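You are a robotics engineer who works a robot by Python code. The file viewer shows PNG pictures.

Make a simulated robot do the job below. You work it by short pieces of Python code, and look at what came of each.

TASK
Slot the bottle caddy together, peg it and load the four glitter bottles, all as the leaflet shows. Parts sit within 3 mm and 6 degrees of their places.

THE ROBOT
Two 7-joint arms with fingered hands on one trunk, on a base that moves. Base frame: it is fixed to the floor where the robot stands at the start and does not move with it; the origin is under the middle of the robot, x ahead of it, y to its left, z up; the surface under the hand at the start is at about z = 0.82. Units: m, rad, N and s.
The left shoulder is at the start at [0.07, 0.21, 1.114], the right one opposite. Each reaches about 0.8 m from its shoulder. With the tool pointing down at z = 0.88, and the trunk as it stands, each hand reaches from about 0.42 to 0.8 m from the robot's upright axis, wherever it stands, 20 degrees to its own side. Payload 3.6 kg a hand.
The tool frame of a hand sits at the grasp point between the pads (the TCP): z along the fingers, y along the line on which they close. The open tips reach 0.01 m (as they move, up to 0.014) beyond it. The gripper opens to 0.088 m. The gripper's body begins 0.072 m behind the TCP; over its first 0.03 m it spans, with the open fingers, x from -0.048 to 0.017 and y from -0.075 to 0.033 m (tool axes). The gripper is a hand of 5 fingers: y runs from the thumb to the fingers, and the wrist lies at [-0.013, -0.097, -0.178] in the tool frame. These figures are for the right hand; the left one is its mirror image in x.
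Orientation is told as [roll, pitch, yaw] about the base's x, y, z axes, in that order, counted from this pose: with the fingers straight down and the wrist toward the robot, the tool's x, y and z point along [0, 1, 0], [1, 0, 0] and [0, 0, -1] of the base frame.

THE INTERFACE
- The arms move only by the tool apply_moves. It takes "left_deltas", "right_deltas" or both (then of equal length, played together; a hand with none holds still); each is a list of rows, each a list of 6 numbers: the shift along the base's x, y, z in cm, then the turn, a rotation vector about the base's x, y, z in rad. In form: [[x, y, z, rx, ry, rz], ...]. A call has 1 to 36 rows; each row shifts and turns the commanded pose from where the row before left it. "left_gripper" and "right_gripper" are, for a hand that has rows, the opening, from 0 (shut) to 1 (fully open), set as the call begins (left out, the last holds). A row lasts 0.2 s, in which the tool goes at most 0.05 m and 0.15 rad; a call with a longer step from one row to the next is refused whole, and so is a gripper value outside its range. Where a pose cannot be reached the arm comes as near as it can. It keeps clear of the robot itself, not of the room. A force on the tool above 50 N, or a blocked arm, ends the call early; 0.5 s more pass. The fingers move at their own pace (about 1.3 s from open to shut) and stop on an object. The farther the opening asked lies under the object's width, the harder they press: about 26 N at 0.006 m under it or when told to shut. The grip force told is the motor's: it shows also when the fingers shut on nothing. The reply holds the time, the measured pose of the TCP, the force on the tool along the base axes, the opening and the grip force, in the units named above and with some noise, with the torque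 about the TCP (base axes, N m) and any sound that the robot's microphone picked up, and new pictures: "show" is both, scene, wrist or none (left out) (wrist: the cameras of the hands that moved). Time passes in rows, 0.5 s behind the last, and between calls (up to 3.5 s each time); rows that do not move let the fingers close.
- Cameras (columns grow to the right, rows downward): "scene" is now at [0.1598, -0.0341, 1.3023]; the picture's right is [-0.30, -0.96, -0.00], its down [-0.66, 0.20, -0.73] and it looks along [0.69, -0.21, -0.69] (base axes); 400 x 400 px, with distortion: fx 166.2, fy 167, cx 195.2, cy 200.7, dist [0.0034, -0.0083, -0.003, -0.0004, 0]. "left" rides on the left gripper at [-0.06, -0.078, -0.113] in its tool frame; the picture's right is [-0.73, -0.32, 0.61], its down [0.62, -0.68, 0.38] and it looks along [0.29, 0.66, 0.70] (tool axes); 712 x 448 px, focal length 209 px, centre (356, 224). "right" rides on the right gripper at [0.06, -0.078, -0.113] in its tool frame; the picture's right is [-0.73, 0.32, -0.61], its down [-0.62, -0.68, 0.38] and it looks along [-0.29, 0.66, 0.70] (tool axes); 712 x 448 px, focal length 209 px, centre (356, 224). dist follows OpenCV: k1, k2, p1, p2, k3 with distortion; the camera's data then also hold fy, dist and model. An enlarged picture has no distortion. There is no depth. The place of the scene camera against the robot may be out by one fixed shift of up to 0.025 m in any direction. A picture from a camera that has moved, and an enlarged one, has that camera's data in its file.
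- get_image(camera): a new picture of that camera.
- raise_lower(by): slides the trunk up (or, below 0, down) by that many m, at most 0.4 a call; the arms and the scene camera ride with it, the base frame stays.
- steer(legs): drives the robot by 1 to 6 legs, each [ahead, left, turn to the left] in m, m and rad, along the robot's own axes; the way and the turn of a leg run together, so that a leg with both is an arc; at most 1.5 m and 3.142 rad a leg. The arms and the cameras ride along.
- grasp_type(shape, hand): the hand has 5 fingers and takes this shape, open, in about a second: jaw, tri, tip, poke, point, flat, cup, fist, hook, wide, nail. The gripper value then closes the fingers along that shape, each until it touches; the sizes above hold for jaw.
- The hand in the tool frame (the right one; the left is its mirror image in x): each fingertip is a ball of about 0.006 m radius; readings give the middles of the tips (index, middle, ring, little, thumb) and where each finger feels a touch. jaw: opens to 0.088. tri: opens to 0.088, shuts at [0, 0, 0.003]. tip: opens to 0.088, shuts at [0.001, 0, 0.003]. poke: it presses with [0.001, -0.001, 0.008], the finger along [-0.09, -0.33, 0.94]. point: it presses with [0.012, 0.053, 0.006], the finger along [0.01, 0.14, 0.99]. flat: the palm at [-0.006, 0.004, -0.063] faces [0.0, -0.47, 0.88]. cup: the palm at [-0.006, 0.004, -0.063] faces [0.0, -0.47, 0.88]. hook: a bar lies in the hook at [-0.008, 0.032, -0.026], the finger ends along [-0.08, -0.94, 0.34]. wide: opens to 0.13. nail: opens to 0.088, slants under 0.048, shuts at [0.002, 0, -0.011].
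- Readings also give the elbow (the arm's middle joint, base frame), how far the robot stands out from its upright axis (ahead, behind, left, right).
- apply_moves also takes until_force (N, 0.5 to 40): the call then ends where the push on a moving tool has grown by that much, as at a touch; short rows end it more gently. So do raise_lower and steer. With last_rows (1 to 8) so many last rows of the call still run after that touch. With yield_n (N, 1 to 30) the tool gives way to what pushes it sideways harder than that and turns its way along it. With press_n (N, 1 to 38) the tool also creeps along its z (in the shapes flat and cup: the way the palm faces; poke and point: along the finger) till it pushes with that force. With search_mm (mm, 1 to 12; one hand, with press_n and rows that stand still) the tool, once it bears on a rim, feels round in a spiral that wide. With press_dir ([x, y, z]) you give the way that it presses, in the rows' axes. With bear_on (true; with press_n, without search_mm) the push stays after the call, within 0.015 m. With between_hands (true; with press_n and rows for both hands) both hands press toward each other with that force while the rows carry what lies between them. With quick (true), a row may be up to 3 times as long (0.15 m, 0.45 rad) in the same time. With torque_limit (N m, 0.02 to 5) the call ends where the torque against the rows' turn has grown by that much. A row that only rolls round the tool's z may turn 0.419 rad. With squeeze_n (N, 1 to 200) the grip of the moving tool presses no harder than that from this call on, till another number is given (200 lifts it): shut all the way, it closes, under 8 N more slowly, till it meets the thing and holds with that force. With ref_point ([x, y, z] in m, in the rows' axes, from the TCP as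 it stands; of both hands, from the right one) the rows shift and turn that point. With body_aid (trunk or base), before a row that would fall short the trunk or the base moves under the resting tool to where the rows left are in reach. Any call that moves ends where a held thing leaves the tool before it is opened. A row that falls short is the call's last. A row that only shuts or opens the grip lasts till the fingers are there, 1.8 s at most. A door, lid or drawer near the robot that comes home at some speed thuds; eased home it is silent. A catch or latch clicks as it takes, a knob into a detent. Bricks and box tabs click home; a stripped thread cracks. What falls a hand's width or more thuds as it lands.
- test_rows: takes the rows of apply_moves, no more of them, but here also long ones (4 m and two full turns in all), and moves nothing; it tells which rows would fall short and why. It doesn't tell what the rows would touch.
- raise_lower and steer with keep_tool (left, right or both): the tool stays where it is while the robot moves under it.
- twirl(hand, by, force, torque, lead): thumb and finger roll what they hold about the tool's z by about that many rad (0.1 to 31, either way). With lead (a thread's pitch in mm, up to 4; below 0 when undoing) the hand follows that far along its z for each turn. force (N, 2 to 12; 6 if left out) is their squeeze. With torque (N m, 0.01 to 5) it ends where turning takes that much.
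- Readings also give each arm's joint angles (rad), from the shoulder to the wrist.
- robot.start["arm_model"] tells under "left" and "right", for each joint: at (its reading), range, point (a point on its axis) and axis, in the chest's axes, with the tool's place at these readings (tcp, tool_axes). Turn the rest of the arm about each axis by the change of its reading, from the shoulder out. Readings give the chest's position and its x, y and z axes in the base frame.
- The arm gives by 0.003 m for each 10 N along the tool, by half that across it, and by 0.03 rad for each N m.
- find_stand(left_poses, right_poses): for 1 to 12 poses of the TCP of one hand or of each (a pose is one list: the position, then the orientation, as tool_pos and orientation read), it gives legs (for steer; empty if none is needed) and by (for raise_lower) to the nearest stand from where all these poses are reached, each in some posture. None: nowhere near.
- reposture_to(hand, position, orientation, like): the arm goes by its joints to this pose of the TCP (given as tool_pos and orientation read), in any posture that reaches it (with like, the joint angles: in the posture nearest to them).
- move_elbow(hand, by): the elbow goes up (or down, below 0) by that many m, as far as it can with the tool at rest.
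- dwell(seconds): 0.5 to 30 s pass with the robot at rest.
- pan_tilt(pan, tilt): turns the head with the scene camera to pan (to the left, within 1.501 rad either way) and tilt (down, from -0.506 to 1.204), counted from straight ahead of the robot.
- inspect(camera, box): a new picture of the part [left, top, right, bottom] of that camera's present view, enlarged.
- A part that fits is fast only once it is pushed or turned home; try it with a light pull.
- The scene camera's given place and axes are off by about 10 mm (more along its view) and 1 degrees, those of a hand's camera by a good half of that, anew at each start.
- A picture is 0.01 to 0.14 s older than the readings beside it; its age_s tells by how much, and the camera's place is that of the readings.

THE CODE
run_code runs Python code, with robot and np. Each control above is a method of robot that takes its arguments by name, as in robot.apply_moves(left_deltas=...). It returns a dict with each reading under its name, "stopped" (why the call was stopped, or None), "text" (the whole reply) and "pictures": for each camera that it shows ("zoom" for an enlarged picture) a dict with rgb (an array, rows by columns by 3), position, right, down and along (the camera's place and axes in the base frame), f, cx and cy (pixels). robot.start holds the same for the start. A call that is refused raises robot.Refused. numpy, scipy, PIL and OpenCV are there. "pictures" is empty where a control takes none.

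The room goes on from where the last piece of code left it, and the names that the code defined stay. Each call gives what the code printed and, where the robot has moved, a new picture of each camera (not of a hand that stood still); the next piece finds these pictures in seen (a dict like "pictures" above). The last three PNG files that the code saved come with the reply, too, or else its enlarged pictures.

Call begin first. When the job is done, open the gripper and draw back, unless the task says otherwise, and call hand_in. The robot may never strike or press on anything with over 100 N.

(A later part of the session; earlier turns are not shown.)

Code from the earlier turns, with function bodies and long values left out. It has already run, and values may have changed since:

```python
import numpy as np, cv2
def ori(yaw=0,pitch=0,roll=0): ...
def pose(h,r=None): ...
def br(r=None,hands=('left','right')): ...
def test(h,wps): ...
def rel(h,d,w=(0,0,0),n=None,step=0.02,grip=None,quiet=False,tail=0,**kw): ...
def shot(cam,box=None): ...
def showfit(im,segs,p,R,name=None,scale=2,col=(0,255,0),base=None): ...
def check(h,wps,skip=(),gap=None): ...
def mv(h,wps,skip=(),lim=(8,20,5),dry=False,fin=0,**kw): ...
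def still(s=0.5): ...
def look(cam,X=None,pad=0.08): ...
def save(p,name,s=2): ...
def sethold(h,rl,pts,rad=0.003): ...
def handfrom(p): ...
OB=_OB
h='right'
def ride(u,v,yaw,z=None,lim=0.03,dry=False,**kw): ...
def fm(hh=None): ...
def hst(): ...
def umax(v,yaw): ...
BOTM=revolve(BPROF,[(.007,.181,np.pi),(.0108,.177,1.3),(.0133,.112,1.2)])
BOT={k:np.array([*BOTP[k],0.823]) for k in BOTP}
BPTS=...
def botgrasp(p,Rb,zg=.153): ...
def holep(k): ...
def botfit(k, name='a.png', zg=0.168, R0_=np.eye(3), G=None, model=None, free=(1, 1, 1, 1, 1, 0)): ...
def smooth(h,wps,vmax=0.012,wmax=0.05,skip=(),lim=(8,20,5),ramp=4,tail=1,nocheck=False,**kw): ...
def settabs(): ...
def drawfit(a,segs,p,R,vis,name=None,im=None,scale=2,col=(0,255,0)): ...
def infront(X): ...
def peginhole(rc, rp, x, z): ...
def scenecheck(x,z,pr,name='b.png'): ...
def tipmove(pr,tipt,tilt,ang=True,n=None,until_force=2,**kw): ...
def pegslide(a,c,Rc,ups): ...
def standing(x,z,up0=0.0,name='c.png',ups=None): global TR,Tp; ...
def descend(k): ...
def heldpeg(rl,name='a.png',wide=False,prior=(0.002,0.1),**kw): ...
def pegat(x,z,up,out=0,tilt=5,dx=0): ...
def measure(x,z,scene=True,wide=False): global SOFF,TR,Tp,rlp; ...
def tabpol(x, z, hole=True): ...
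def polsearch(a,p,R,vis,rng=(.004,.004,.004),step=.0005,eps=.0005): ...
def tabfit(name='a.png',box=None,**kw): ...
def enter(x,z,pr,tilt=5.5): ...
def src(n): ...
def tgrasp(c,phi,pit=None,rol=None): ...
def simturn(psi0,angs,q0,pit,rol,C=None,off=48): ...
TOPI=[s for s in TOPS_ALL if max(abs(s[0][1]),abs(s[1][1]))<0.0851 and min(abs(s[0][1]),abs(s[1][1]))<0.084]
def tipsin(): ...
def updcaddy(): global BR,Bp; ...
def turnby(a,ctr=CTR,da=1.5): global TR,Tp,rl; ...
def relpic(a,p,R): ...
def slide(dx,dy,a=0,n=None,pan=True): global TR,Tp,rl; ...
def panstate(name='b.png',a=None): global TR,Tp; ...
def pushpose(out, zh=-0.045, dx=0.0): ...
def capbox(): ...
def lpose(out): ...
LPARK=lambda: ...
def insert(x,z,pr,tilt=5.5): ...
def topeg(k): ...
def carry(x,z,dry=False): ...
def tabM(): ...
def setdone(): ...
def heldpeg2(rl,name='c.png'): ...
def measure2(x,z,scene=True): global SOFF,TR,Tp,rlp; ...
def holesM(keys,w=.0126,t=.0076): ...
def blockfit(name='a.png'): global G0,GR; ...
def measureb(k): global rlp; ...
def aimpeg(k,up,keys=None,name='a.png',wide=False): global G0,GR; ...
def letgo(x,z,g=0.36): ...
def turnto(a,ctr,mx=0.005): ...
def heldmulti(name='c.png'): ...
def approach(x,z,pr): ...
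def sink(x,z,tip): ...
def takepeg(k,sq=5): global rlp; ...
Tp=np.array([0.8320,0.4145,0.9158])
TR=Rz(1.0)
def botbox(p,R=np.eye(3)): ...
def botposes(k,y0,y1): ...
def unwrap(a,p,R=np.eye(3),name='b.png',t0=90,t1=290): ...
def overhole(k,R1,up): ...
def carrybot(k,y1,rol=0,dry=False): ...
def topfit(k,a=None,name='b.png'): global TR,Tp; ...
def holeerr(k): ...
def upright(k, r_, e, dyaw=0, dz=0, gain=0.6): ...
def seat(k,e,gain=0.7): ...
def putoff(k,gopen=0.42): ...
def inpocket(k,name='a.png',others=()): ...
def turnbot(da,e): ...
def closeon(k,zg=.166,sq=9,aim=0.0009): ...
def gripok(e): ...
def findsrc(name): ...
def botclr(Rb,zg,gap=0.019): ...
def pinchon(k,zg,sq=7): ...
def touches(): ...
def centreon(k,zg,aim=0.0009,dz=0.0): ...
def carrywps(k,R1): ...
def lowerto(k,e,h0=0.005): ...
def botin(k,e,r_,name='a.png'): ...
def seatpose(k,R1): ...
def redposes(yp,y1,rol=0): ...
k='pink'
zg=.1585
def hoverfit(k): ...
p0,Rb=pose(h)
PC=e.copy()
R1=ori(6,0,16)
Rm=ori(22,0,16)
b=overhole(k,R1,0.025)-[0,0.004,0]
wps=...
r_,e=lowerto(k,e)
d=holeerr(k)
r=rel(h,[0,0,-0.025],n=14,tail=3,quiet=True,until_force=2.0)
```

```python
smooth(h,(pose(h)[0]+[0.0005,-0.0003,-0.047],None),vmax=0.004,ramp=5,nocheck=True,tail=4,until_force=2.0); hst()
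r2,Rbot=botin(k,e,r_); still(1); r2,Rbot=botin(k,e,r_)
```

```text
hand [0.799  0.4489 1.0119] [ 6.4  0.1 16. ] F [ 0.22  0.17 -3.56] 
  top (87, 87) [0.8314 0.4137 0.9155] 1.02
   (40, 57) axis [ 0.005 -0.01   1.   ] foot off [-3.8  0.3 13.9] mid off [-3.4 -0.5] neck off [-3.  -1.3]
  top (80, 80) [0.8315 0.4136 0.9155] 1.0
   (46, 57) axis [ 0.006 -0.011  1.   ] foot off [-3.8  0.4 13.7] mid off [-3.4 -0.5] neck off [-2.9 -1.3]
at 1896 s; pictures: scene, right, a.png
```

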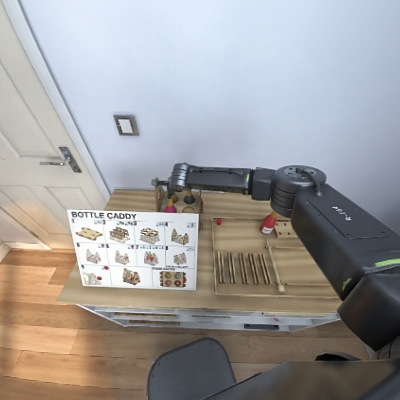

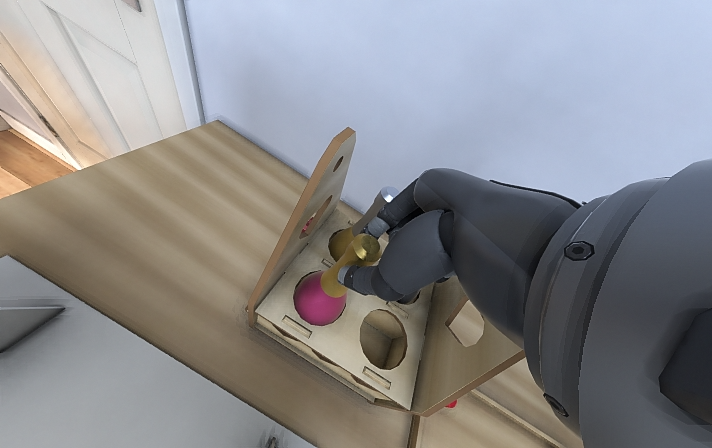

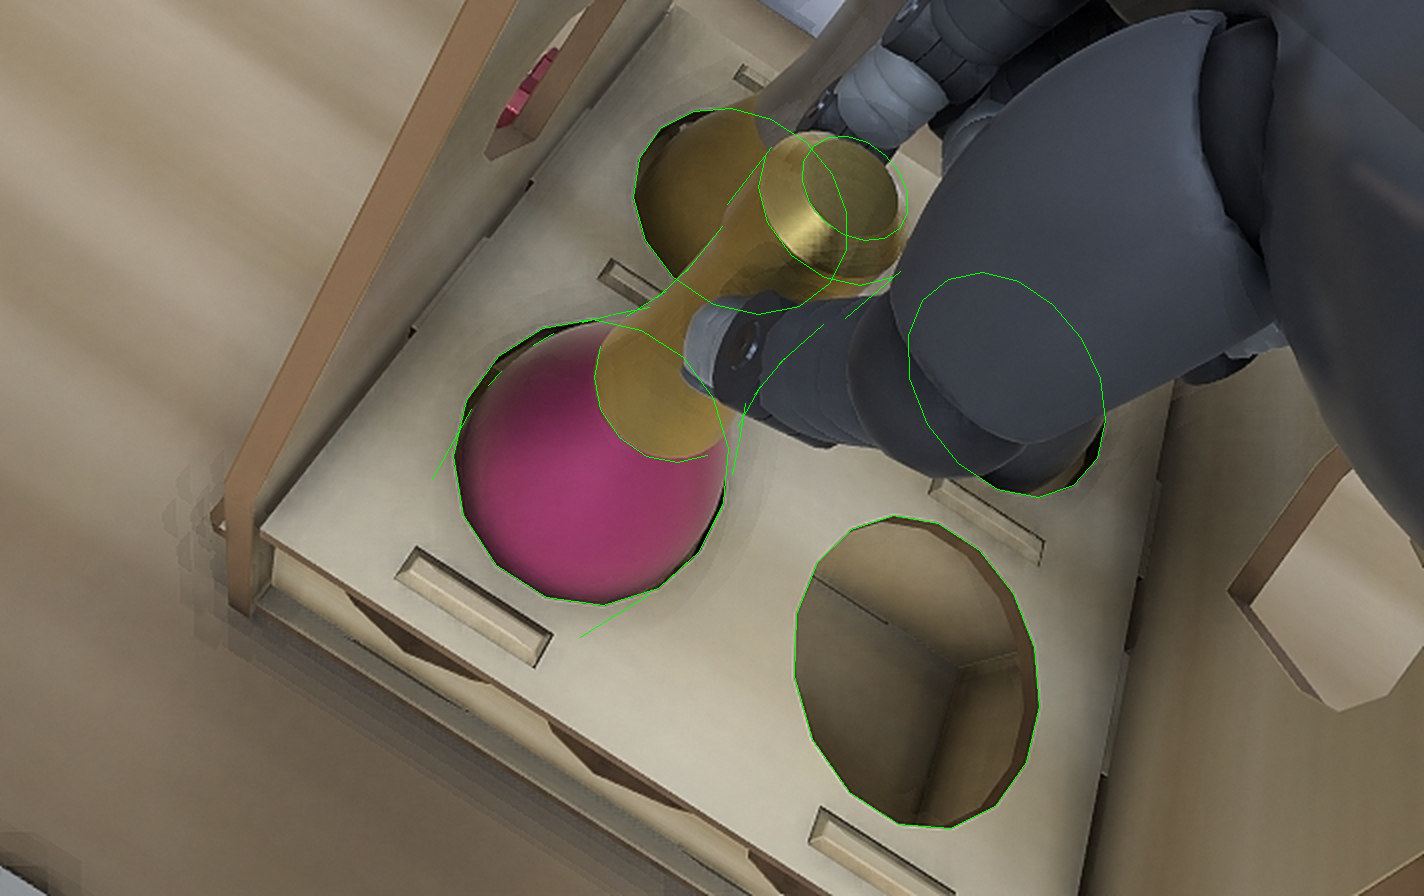

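```python
def botpred(k,r_,name='a.png'):
    X=np.vstack([[Tp+TR@[x_,y_,0] for x_ in(-.06,.07) for y_ in(-.06,.075)],[pose(h)[0]+[dx,dy,.025] for dx in(-.02,.02) for dy in(-.02,.02)]])
    a=look(h,X,pad=0.02) or look(h)
    topfit(k,a,None); hp_,hR_=handfrom(a); p=hp_+hR_@r_[0]; R=hR_@r_[1]; BOT[k]=p
    im=showfit(a,BOTM,p,R,name); showfit(a,TOPI,Tp,TR,name,base=im)
    print('   axis',R[:,2].round(3),'foot off',(TR.T@(p-holep(k))*1000).round(1),'neck off',(TR.T@(p+R@[0,0,zg]-holep(k))*1000).round(1)[:2]); return p-holep(k)
d=botpred(k,r_)
```

```text
top (80, 80) [0.8315 0.4136 0.9155] 1.0
   axis [-0.004 -0.009  1.   ] foot off [ 0.6 -0.8  8.4] neck off [-0.1 -2.3]
at 1896 s; pictures: a.png
```

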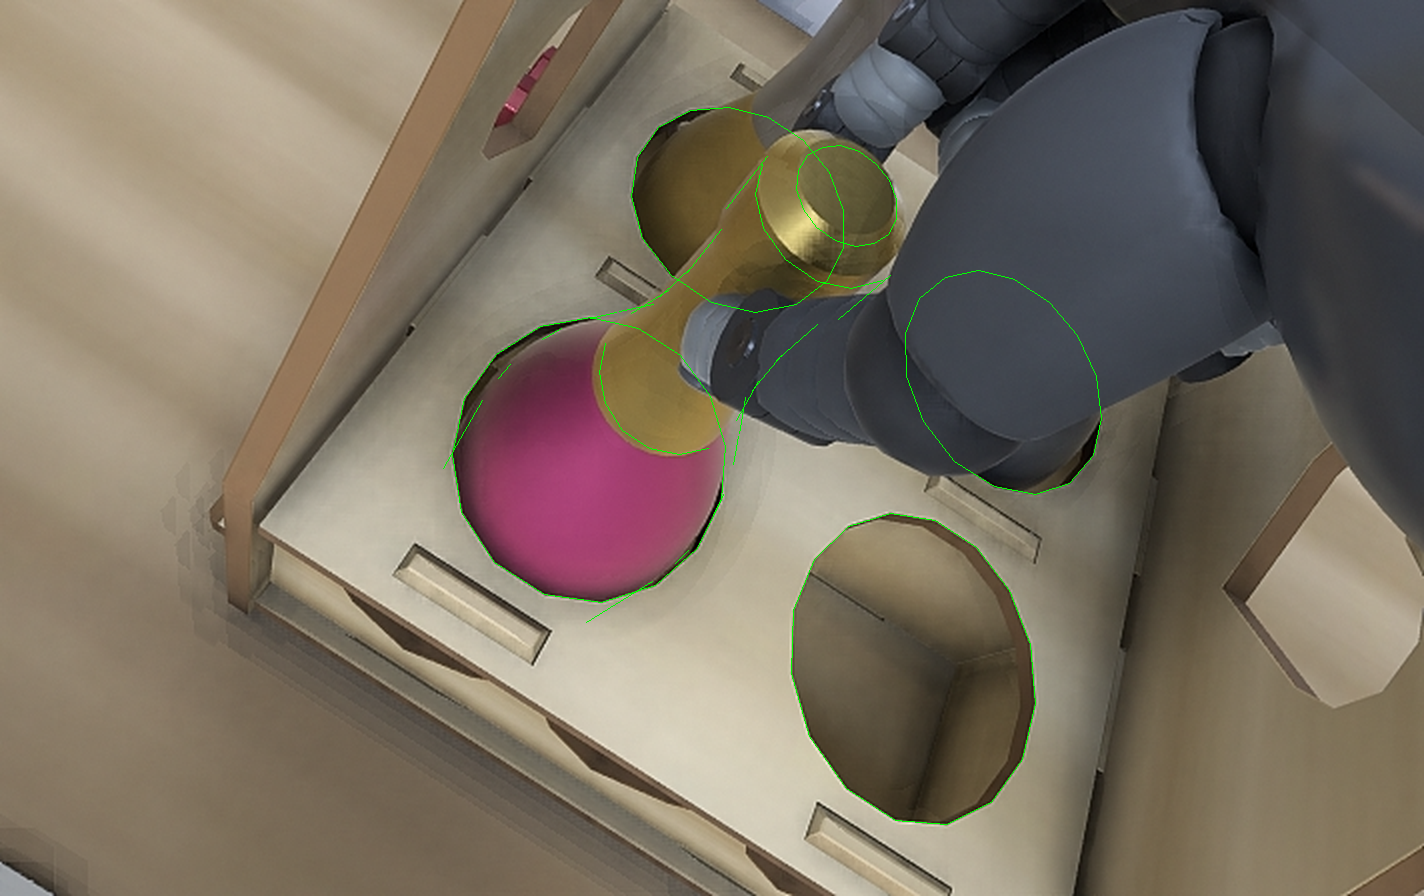

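```python
r=rel(h,[0,0,-0.011],n=13,quiet=True,until_force=2.2); print(r['stopped']); still(0.5); hst(); print(touches()); assert r['stopped']
d=botpred(k,r_,'b.png'); assert d[2]<0.005
putoff(k,0.40); rel(h,[0,0,0.025],step=0.01,quiet=True); a=inpocket(k,others=('gold','silver'))
```

```text
stopped in row 11 (right hand): the force on the tool changed by as much as was asked; the commanded pose now lies on the row's line, as far along as the tool got
  hand [0.7991 0.4495 1.0055] [ 6.4  0.2 16. ] F [-0.31  0.32 -2.32] 
[[0.0008, 0.0073, 0.0031], None, None, None, [0.0011, -0.0134, 0.0027]]
  top (103, 103) [0.8319 0.4132 0.915 ] 1.04
   axis [-0.004 -0.009  1.   ] foot off [ 0.6 -0.5  2.3] neck off [-0.1 -1.9]
  hand [0.799  0.449  1.0053] [ 6.4  0.1 16. ] F [-0.06  0.23 -1.6 ] 
  hand [0.7998 0.4487 1.0064] [ 6.4  0.1 16.1] F [-0.25  0.24  0.33] 
  hand [0.799  0.4499 1.0074] [ 6.4  0.1 16. ] F [-0.05  0.14 -0.25] 
  hand [0.799  0.4489 1.0339] [ 6.4  0.1 16.1] F [-0.69 -0.42  0.4 ] 
  top (114, 114) [0.8327 0.4143 0.9157] 1.1
  pink (21, 64) off mm [ 2.2 -0.1  0. ] free fit [1.4 0.1 7.2] [-0.03   0.001  1.   ]
  gold (30, 54) off mm [ 0.3 -0.8  0. ] free fit [ 1.7 -0.6  0.2] [-0.013 -0.002  1.   ]
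  silver (0, 0) off mm [0. 0. 0.] free fit [0. 0. 0.] [0. 0. 1.]
at 1907 s; pictures: scene, right, b.png, a.png
```

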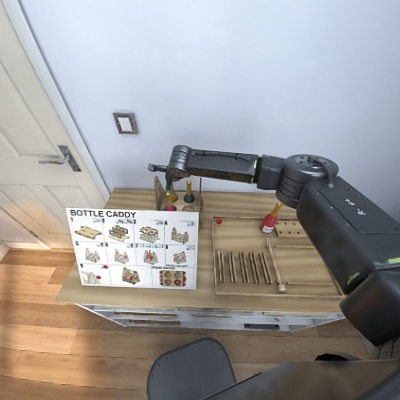

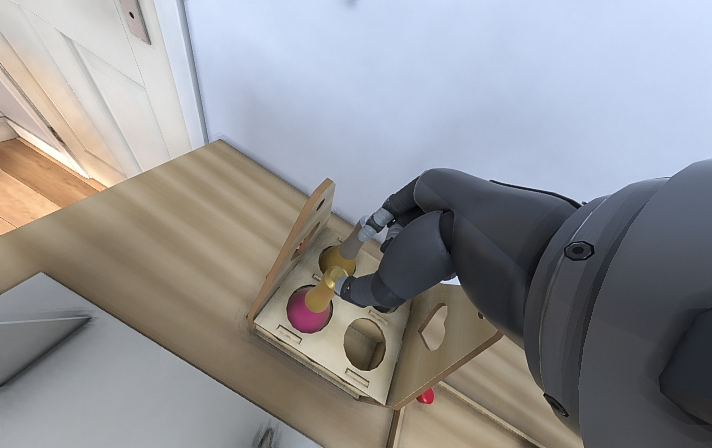

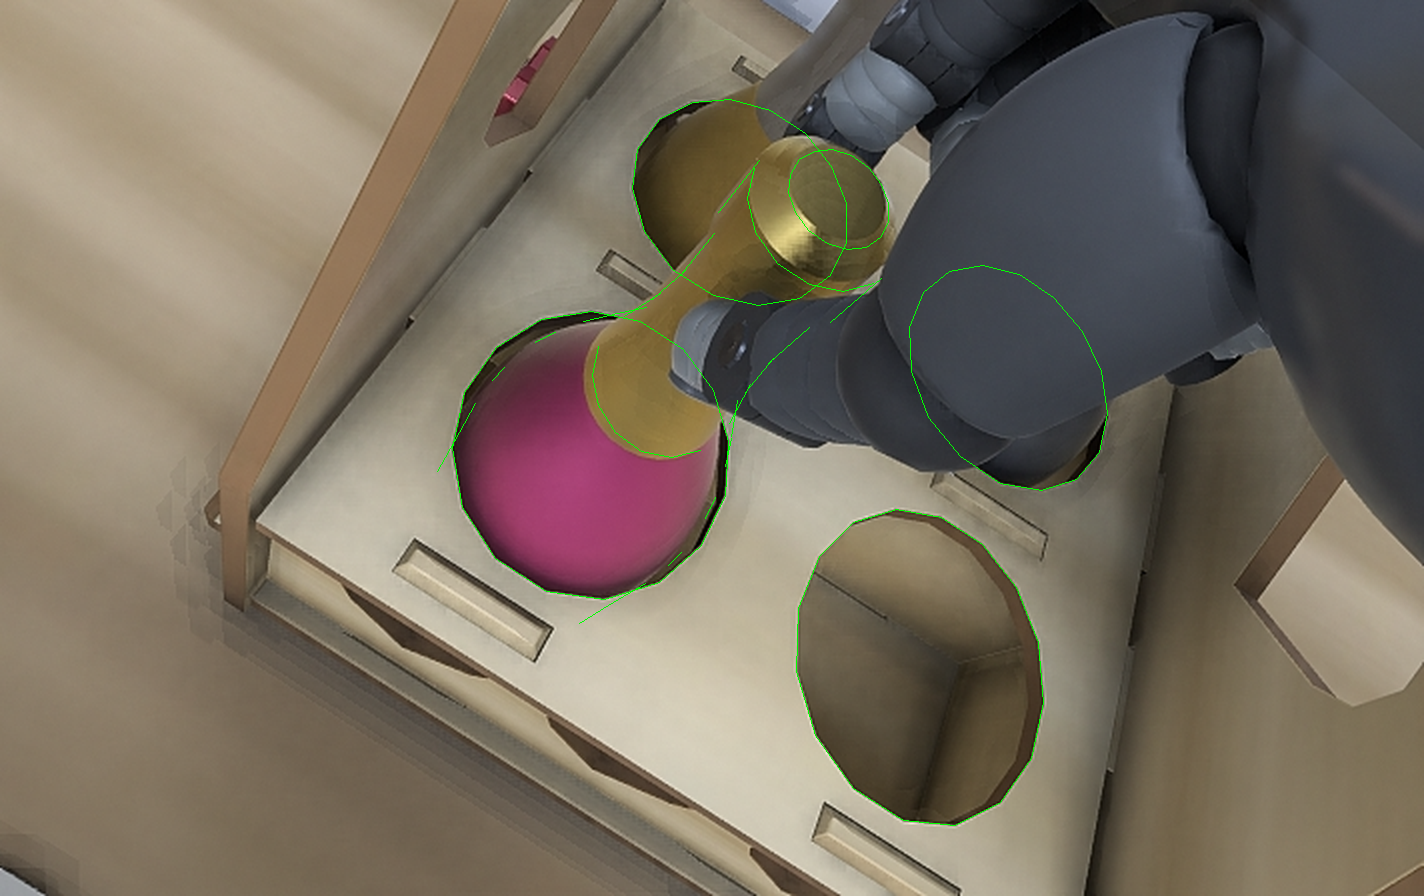

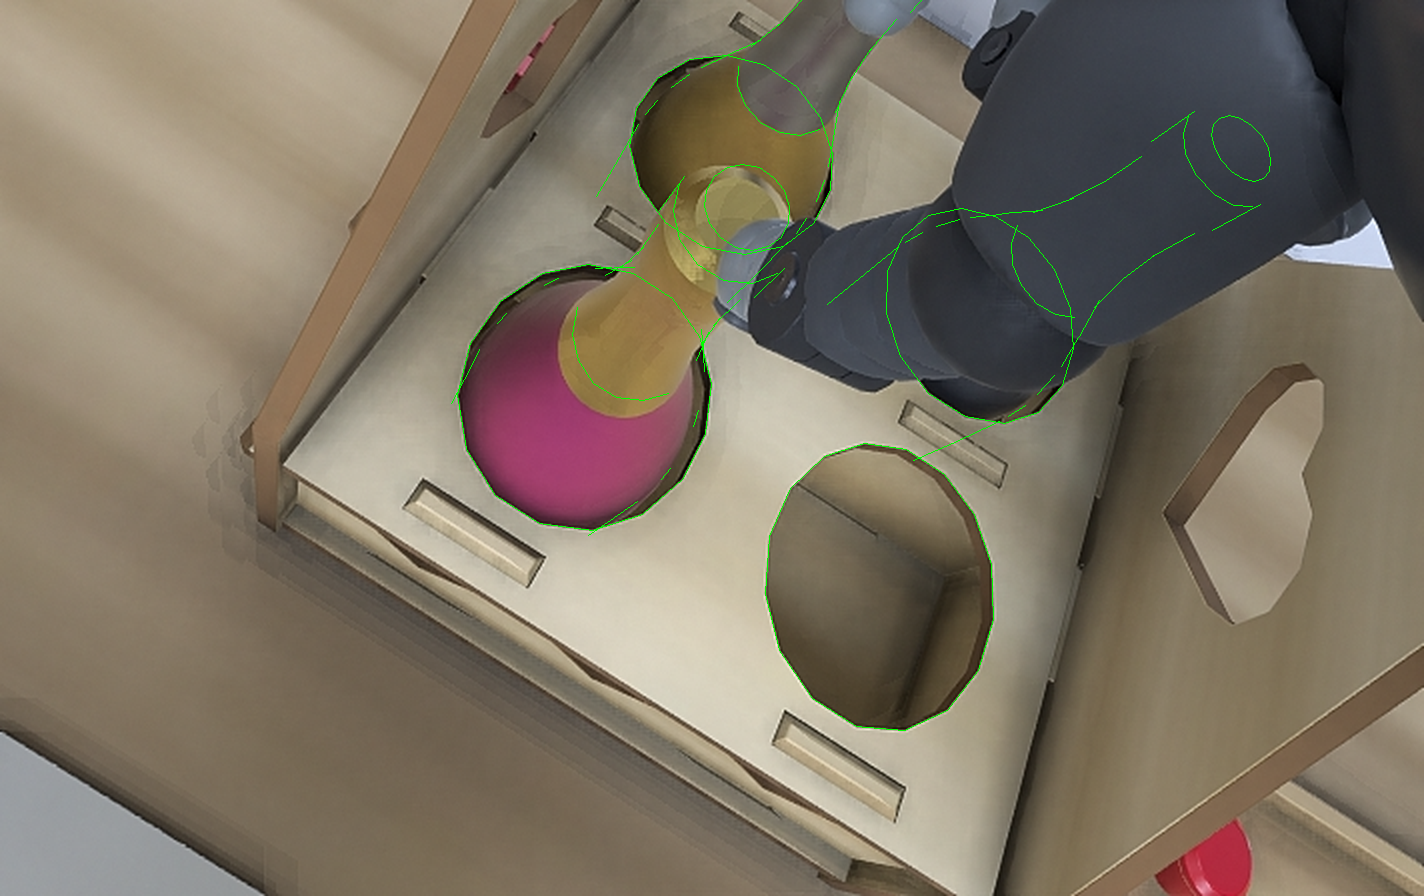

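```python
mv(h,[(pose(h)[0]+[0,0,0.06],None),(np.array([0.85,0.385,1.15]),ori(20,0,8))],step=0.02)
for j in('pink','gold','silver'): BOT[j]=holep(j)
a=inpocket('pink',others=('gold','silver'))
```

```text
check {'hand': (36, 'EL', 23), 'arm': (122, 'leaf'), 'held': (999,), 'margin': 0.3, 'err': 0.0001, 'q': array([ 1.55,  0.59, -1.51,  1.29,  1.19, -1.04,  0.84])} 
t=1909.0 stop=None baseT=(0.157,0.291,19.9) chest_z=1.3231
 right: p=[0.8502 0.3858 1.1489] ypr=[19.5 -0.2  8.3] F=[ 0.4 -1.  -0.2] M=[ 0.   -0.01  0.  ] gap=0.0369 gf=0.1 el=[0.598 0.076 1.314] q=[ 1.52  0.59 -1.49  1.3   1.15 -1.04  0.85]
  | stops so far: 1
  arm clear (213, 'ER')
  top (159, 161) [0.8314 0.413  0.915 ] 1.08
  pink (29, 64) off mm [-0.7  0.   0. ] free fit [-1.7 -0.6  1. ] [0.005 0.002 1.   ]
  gold (47, 84) off mm [ 1.1 -1.1  0. ] free fit [-0.4 -1.7  4.6] [-0.003 -0.002  1.   ]
  silver (58, 84) off mm [0.6 0.6 0. ] free fit [-0.7  0.5  4.6] [-0.005  0.004  1.   ]
at 1909 s; pictures: scene, right, a.png
```

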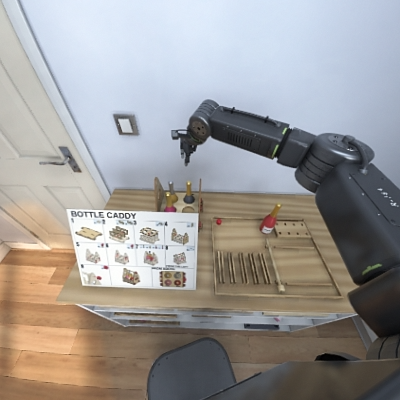

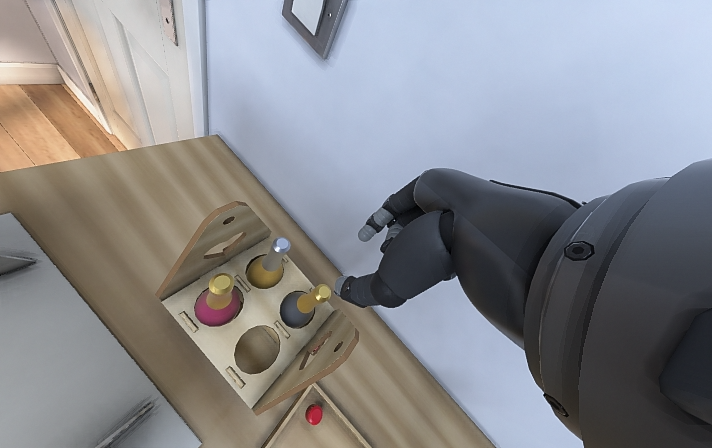

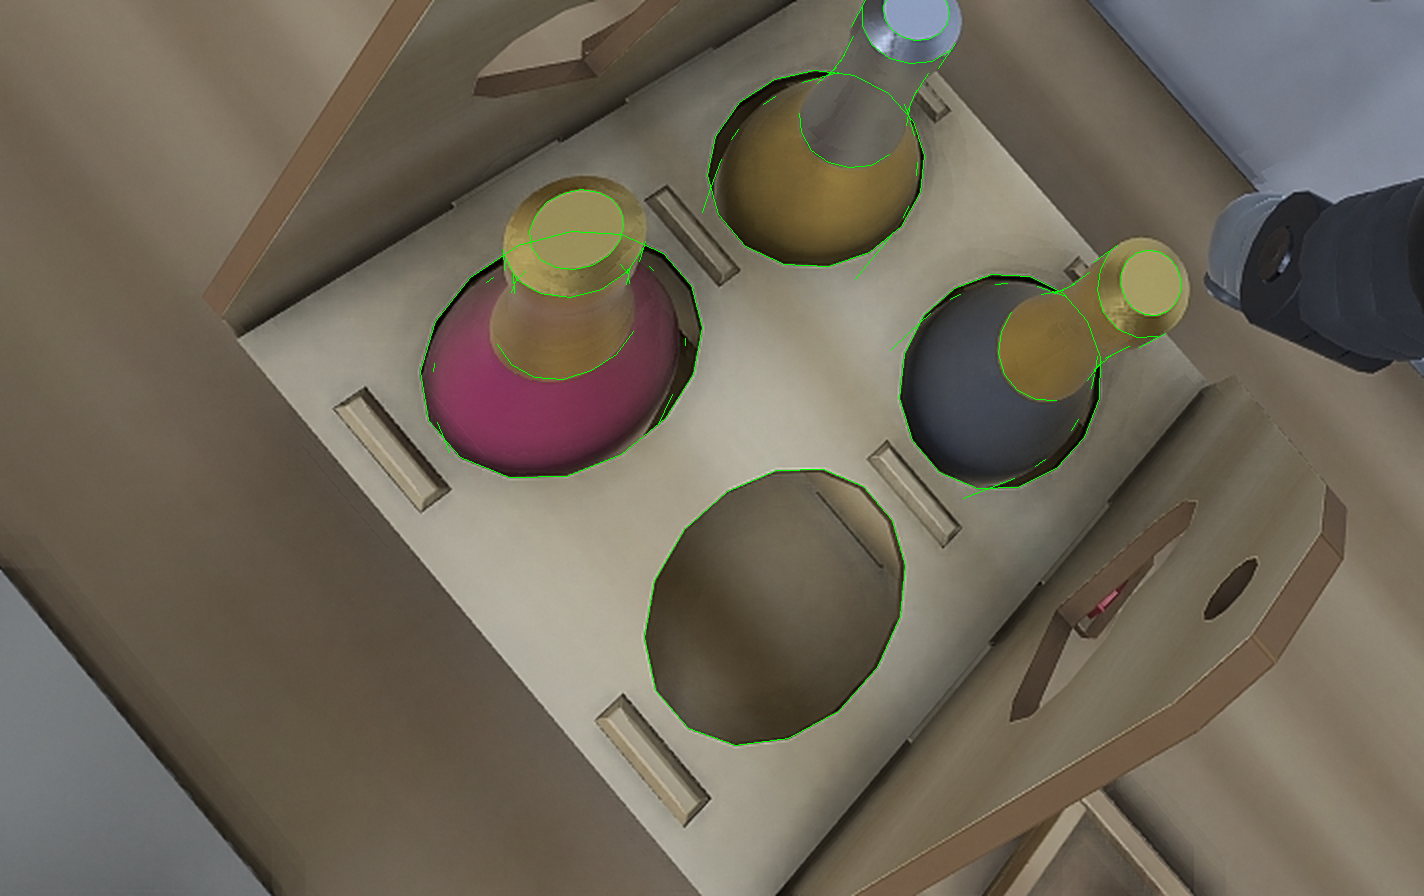

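```python
mv(h,[(np.array([0.80,0.28,1.19]),ori(25,0,0)),(np.array([0.74,0.22,1.19]),ori(40,0,0))],step=0.025)
ride(0.171,0.29,0,1.30,dry=True); print(umax(0.29,0))
ride(0.171,0.29,0,1.30); br()
```

```text
check {'hand': (83, 'ER', 39), 'arm': (217, 'ER'), 'held': (999,), 'margin': 0.22, 'err': 0.0002, 'q': array([ 1.6 ,  1.23, -1.45,  1.96,  1.38, -1.1 ,  0.44])} 
t=1911.3 stop=None baseT=(0.157,0.291,19.9) chest_z=1.323
 right: p=[0.7387 0.2183 1.1907] ypr=[40.5  0.  -0.1] F=[-0.5  0.4 -0.4] M=[ 0.02 -0.01  0.02] gap=0.0369 gf=0.1 el=[ 0.513 -0.093  1.324] q=[ 1.55  1.23 -1.4   1.96  1.37 -1.11  0.42]
  | stops so far: 1
  arm clear (293, 'leaf')
ride ((0.12, 'ER'), ('z', 't', 'r'))
0.174562
ride ((0.12, 'ER'), ('z', 't', 'r'))
t=1915.8 stop=None baseT=(0.168,0.297,-0.3) chest_z=1.3023
 right: p=[0.69   0.0225 1.1663] ypr=[20.3  0.1 -0.1] F=[0.3 0.3 0.1] M=[-0.01 -0.    0.01] gap=0.0369 gf=0.1 el=[ 0.367 -0.198  1.306] q=[ 1.54  1.23 -1.4   1.96  1.37 -1.11  0.42]
  | stops so far: 1
t=1915.8 stop=None baseT=(0.168,0.297,-0.3) chest_z=1.3023
 left: p=[0.6674 0.6931 1.5312] ypr=[ -0.5 -50.2  15.3] F=[-0.6 -0.5  0.1] M=[-0.01 -0.02  0.05] gap=0.0141 gf=0.0 el=[0.295 0.799 1.378] q=[ 2.53  1.36 -1.67  1.95  0.99 -1.15  0.64]
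 right: p=[0.69   0.0225 1.1663] ypr=[20.3  0.1 -0.1] F=[0.3 0.3 0.1] M=[-0.01 -0.    0.01] gap=0.0369 gf=0.1 el=[ 0.367 -0.198  1.306] q=[ 1.54  1.23 -1.4   1.96  1.37 -1.11  0.42]
  | stops so far: 1
at 1916 s; pictures: scene, right, left
```

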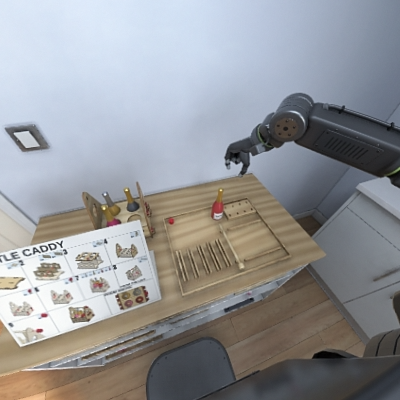

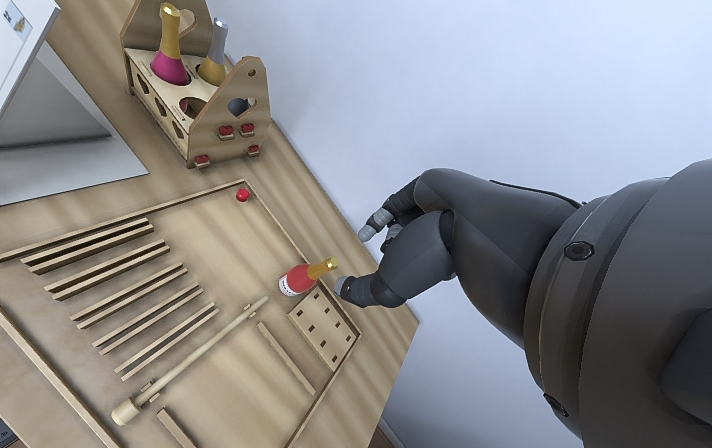

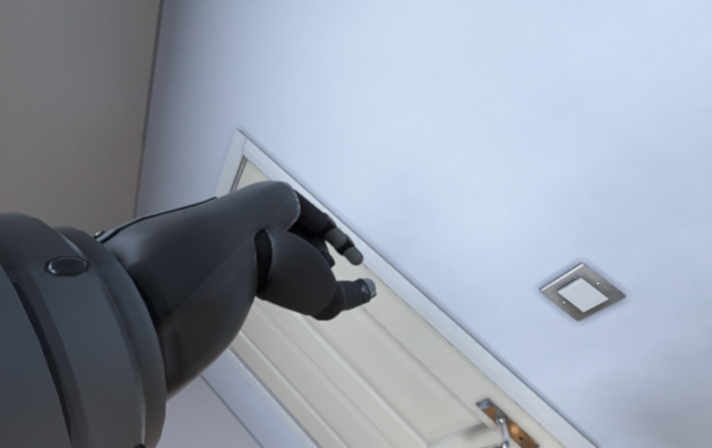

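```python
z1=shot('scene',[100,270,166,325]); z2=shot('scene',[0,290,110,350])
save(z1,'b.png',2); save(z2,'c.png',2)
k='red'; zg=.161; Rb=ori(58,0,0); pG=botgrasp(BOT[k],Rb,zg)
mv(h,[(pG+[0,0,0.10],Rb),(pG+[0,0,0.055],Rb)],step=0.025,grip=0.42)
r_,e,s=hoverfit(k); r_,e,s=hoverfit(k)
```

```text
check {'hand': (32, 'red', 39), 'arm': (194, 'red'), 'held': (999,), 'margin': 0.29, 'err': 0.0001, 'q': array([ 1.3 ,  0.87, -1.36,  1.16,  1.9 , -1.05, -0.89])} 
t=1918.0 stop=None baseT=(0.168,0.297,-0.2) chest_z=1.302
 right: p=[0.7824 0.0079 1.046 ] ypr=[58.3 -0.1  0.1] F=[0.6 1.  0.2] M=[-0.    0.03  0.01] gap=0.0377 gf=0.0 el=[ 0.453 -0.132  1.25 ] q=[ 1.3   0.87 -1.36  1.16  1.9  -1.05 -0.89]
  | stops so far: 1
  arm clear (194, 'red')
  red [0.7802 0.0056 0.8273] axis [-0.004 -0.002  1.   ] (96, 124) neck in tool [ 2.2 -3.9 57.4] gap 0.0377 gf 0.0 touch []
  red [0.7802 0.0056 0.8271] axis [-0.004 -0.001  1.   ] (100, 124) neck in tool [ 2.2 -3.9 57.6] gap 0.0377 gf 0.0 touch []
at 1918 s; pictures: scene, right, b.png, c.png, a.png
```

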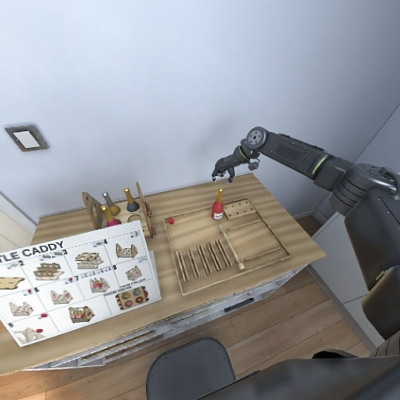

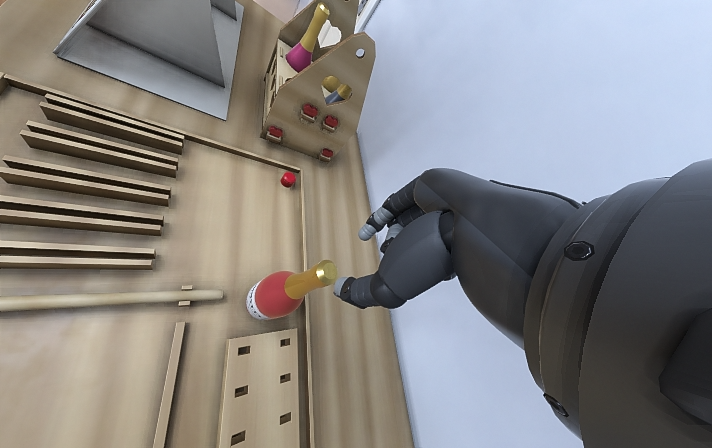

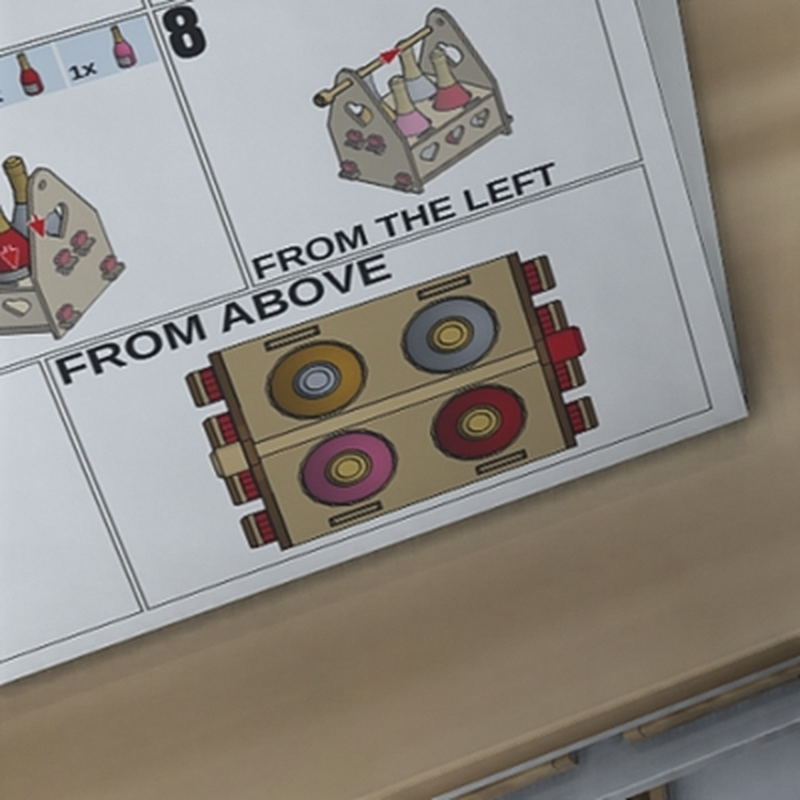

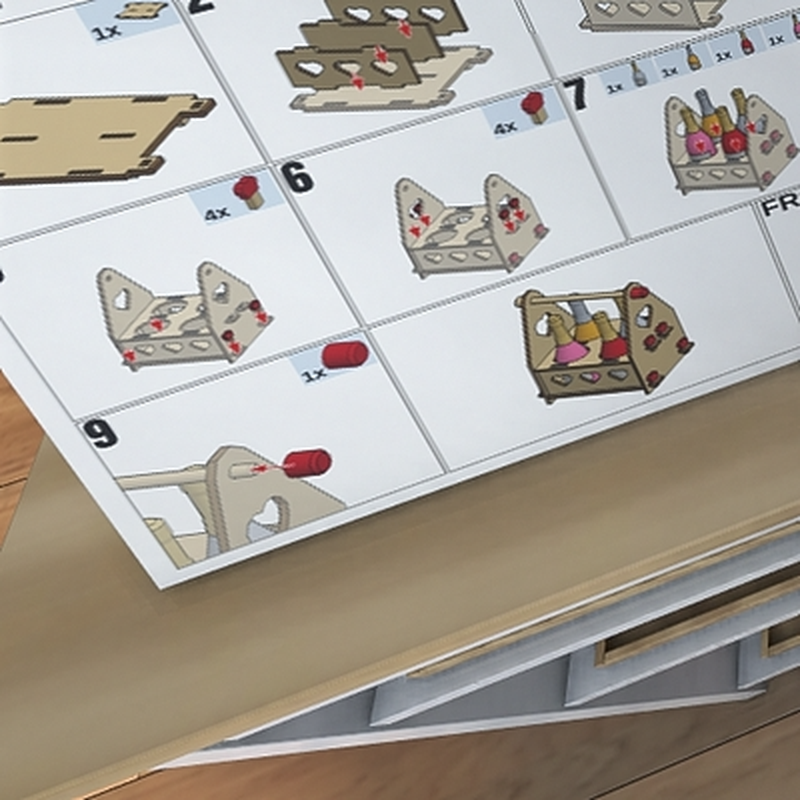

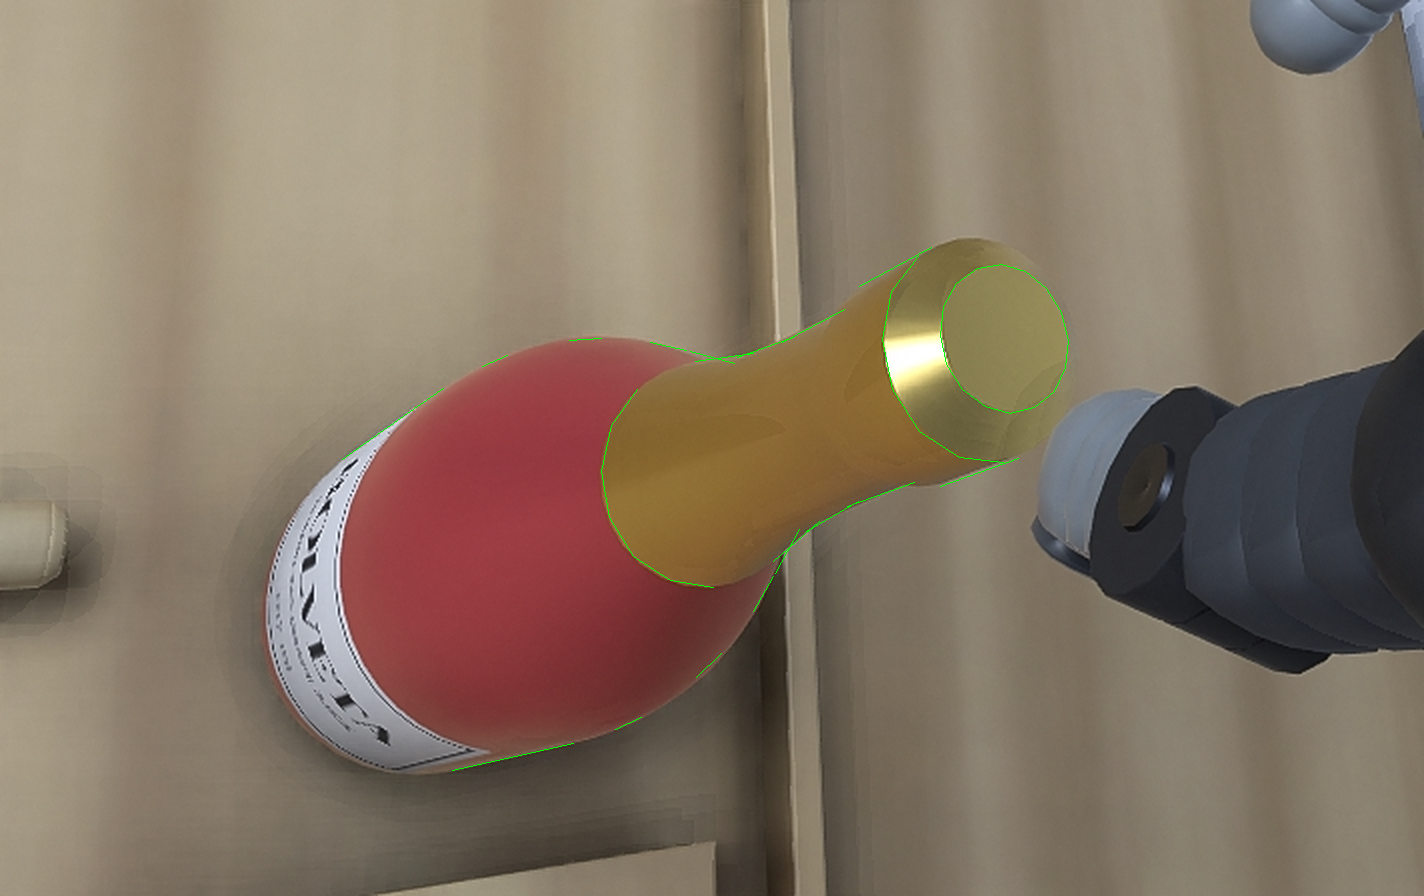

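```python
PC=np.array([0.0011,-0.0025,0.0025]); pG=botgrasp(BOT[k],Rb,zg)
mv(h,[(pG+[0,0,0.04],Rb),(pG+[0,0,0.008],Rb)],skip=(k,),step=0.006,until_force=2.0)
zg=.1605; r_,e=centreon(k,zg); hst(); print(touches())
```

```text
check {'hand': (143, 'block', 39), 'arm': (151, 'red'), 'held': (999,), 'margin': 0.37, 'err': 0.0001, 'q': array([ 1.22,  0.83, -1.36,  1.09,  1.91, -0.98, -0.96])} 
t=1920.4 stop=None baseT=(0.168,0.297,-0.2) chest_z=1.302
 right: p=[0.7831 0.0075 0.9995] ypr=[58.  -0.1  0.1] F=[-0.9  0.1  0.1] M=[ 0.02 -0.01 -0.02] gap=0.0377 gf=0.1 el=[ 0.454 -0.123  1.227] q=[ 1.21  0.83 -1.34  1.09  1.9  -1.   -0.97]
  | stops so far: 1
  arm clear (152, 'red')
  red [ 0.7701 -0.0012  0.8529] axis [-0.028  0.008  1.   ] (40, 100) neck in tool [ 10.5 -16.2 -12.6] gap 0.0377 gf 0.1 touch []
Traceback (most recent call last):
  File "code362", line 3, in <module>
    zg=.1605; r_,e=centreon(k,zg); hst(); print(touches())
                   ~~~~~~~~^^^^^^
  File "code332", line 5, in centreon
    r_,e,s=botfit(k,zg=zg); d=e-[aim,PC[1]-0.0005,PC[2]+dz]
           ~~~~~~^^^^^^^^^
RuntimeError: bad fit
at 1920 s; pictures: scene, right, a.png
```

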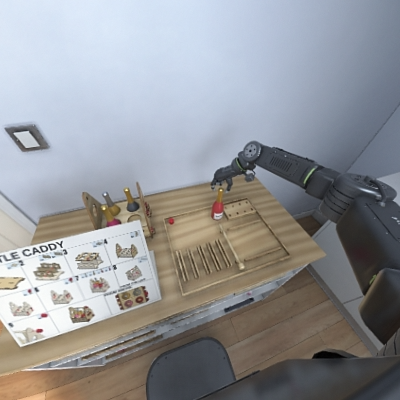

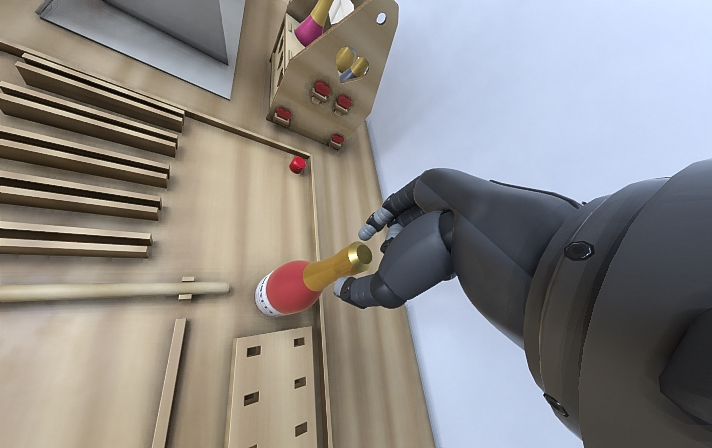

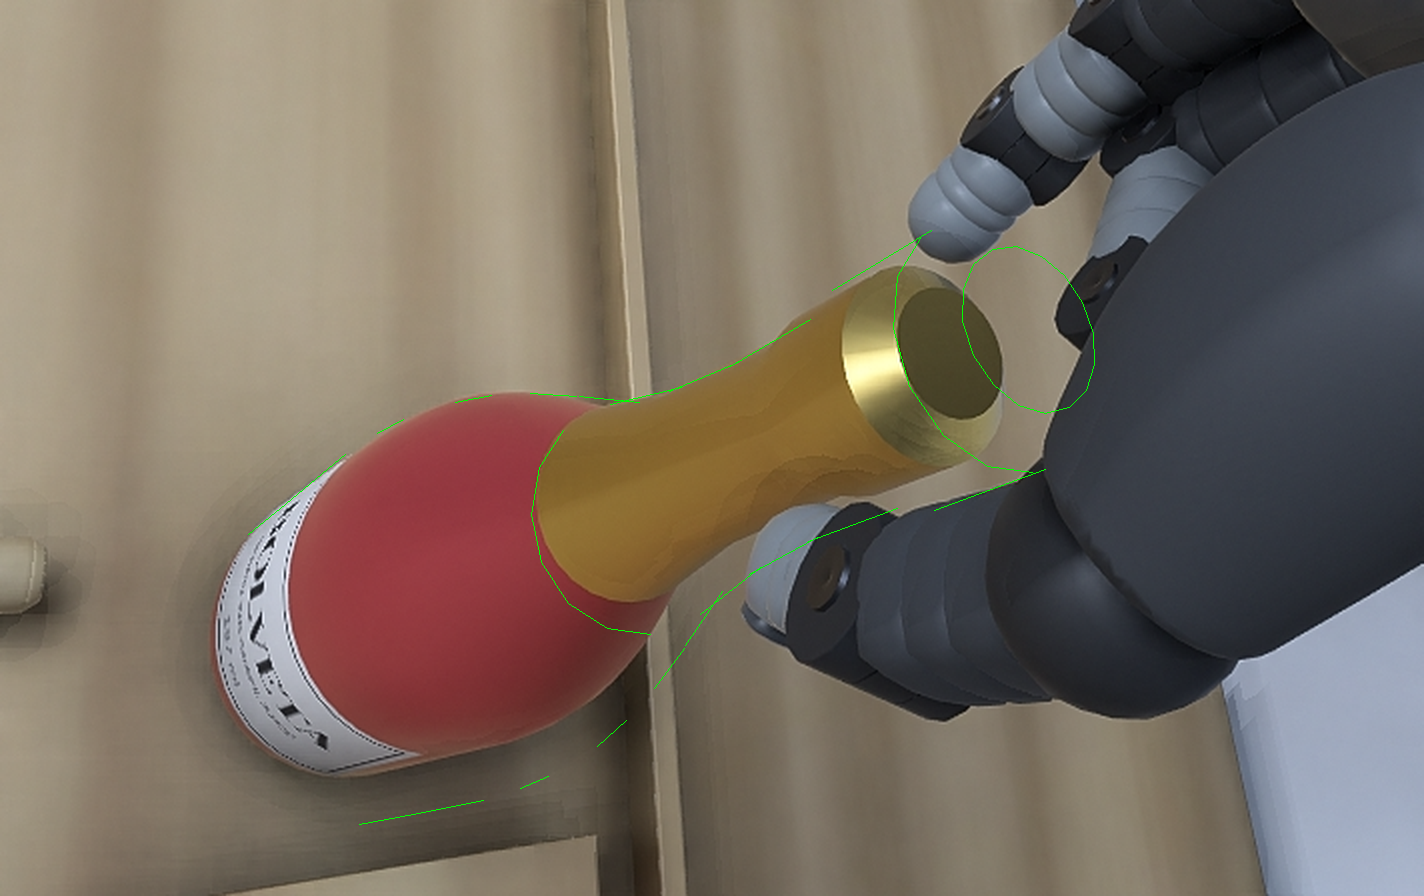

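```python
print(BOT[k])
def centreon(k,zg,aim=0.0009,dz=0.0):
    for i in range(8):
        r_,e,s=hoverfit(k); d=e-[aim,PC[1]-0.0005,PC[2]+dz]; assert s[0]>0.65*s[1]
        if abs(d[0])<0.00035 and abs(d[1])<0.0013 and abs(d[2])<0.001: return r_,e
        rel(h,pose(h)[1]@(d*[0.8,0.6,0.6]),n=2,tail=3,quiet=True,until_force=2.0)
        if any(t is not None for t in touches()): print(touches()); raise RuntimeError('touch')
    raise RuntimeError('not centred')
r_,e=centreon(k,zg); hst(); print(touches())
```

```text
[0.7802 0.0056 0.8271]
  red [0.779  0.007  0.8282] axis [-0.004 -0.002  1.   ] (84, 110) neck in tool [ 3.2 -4.  12.1] gap 0.0377 gf 0.1 touch []
  red [0.7783 0.0041 0.8284] axis [-0.009 -0.004  1.   ] (73, 96) neck in tool [ 1.2 -3.7  5.1] gap 0.0377 gf 0.0 touch []
  red [0.78   0.0058 0.8271] axis [-0.008 -0.006  1.   ] (75, 93) neck in tool [ 0.5 -3.   3.3] gap 0.0377 gf 0.0 touch []
  red [0.779  0.0055 0.8276] axis [-0.007 -0.004  1.   ] (75, 97) neck in tool [ 0.9 -2.7  2.5] gap 0.0377 gf 0.0 touch []
  hand [0.7799 0.0071 0.9912] [58.  -0.1  0.1] F [0.3  0.12 0.11] 
[None, None, None, None, None]
at 1924 s; pictures: scene, right, a.png
```

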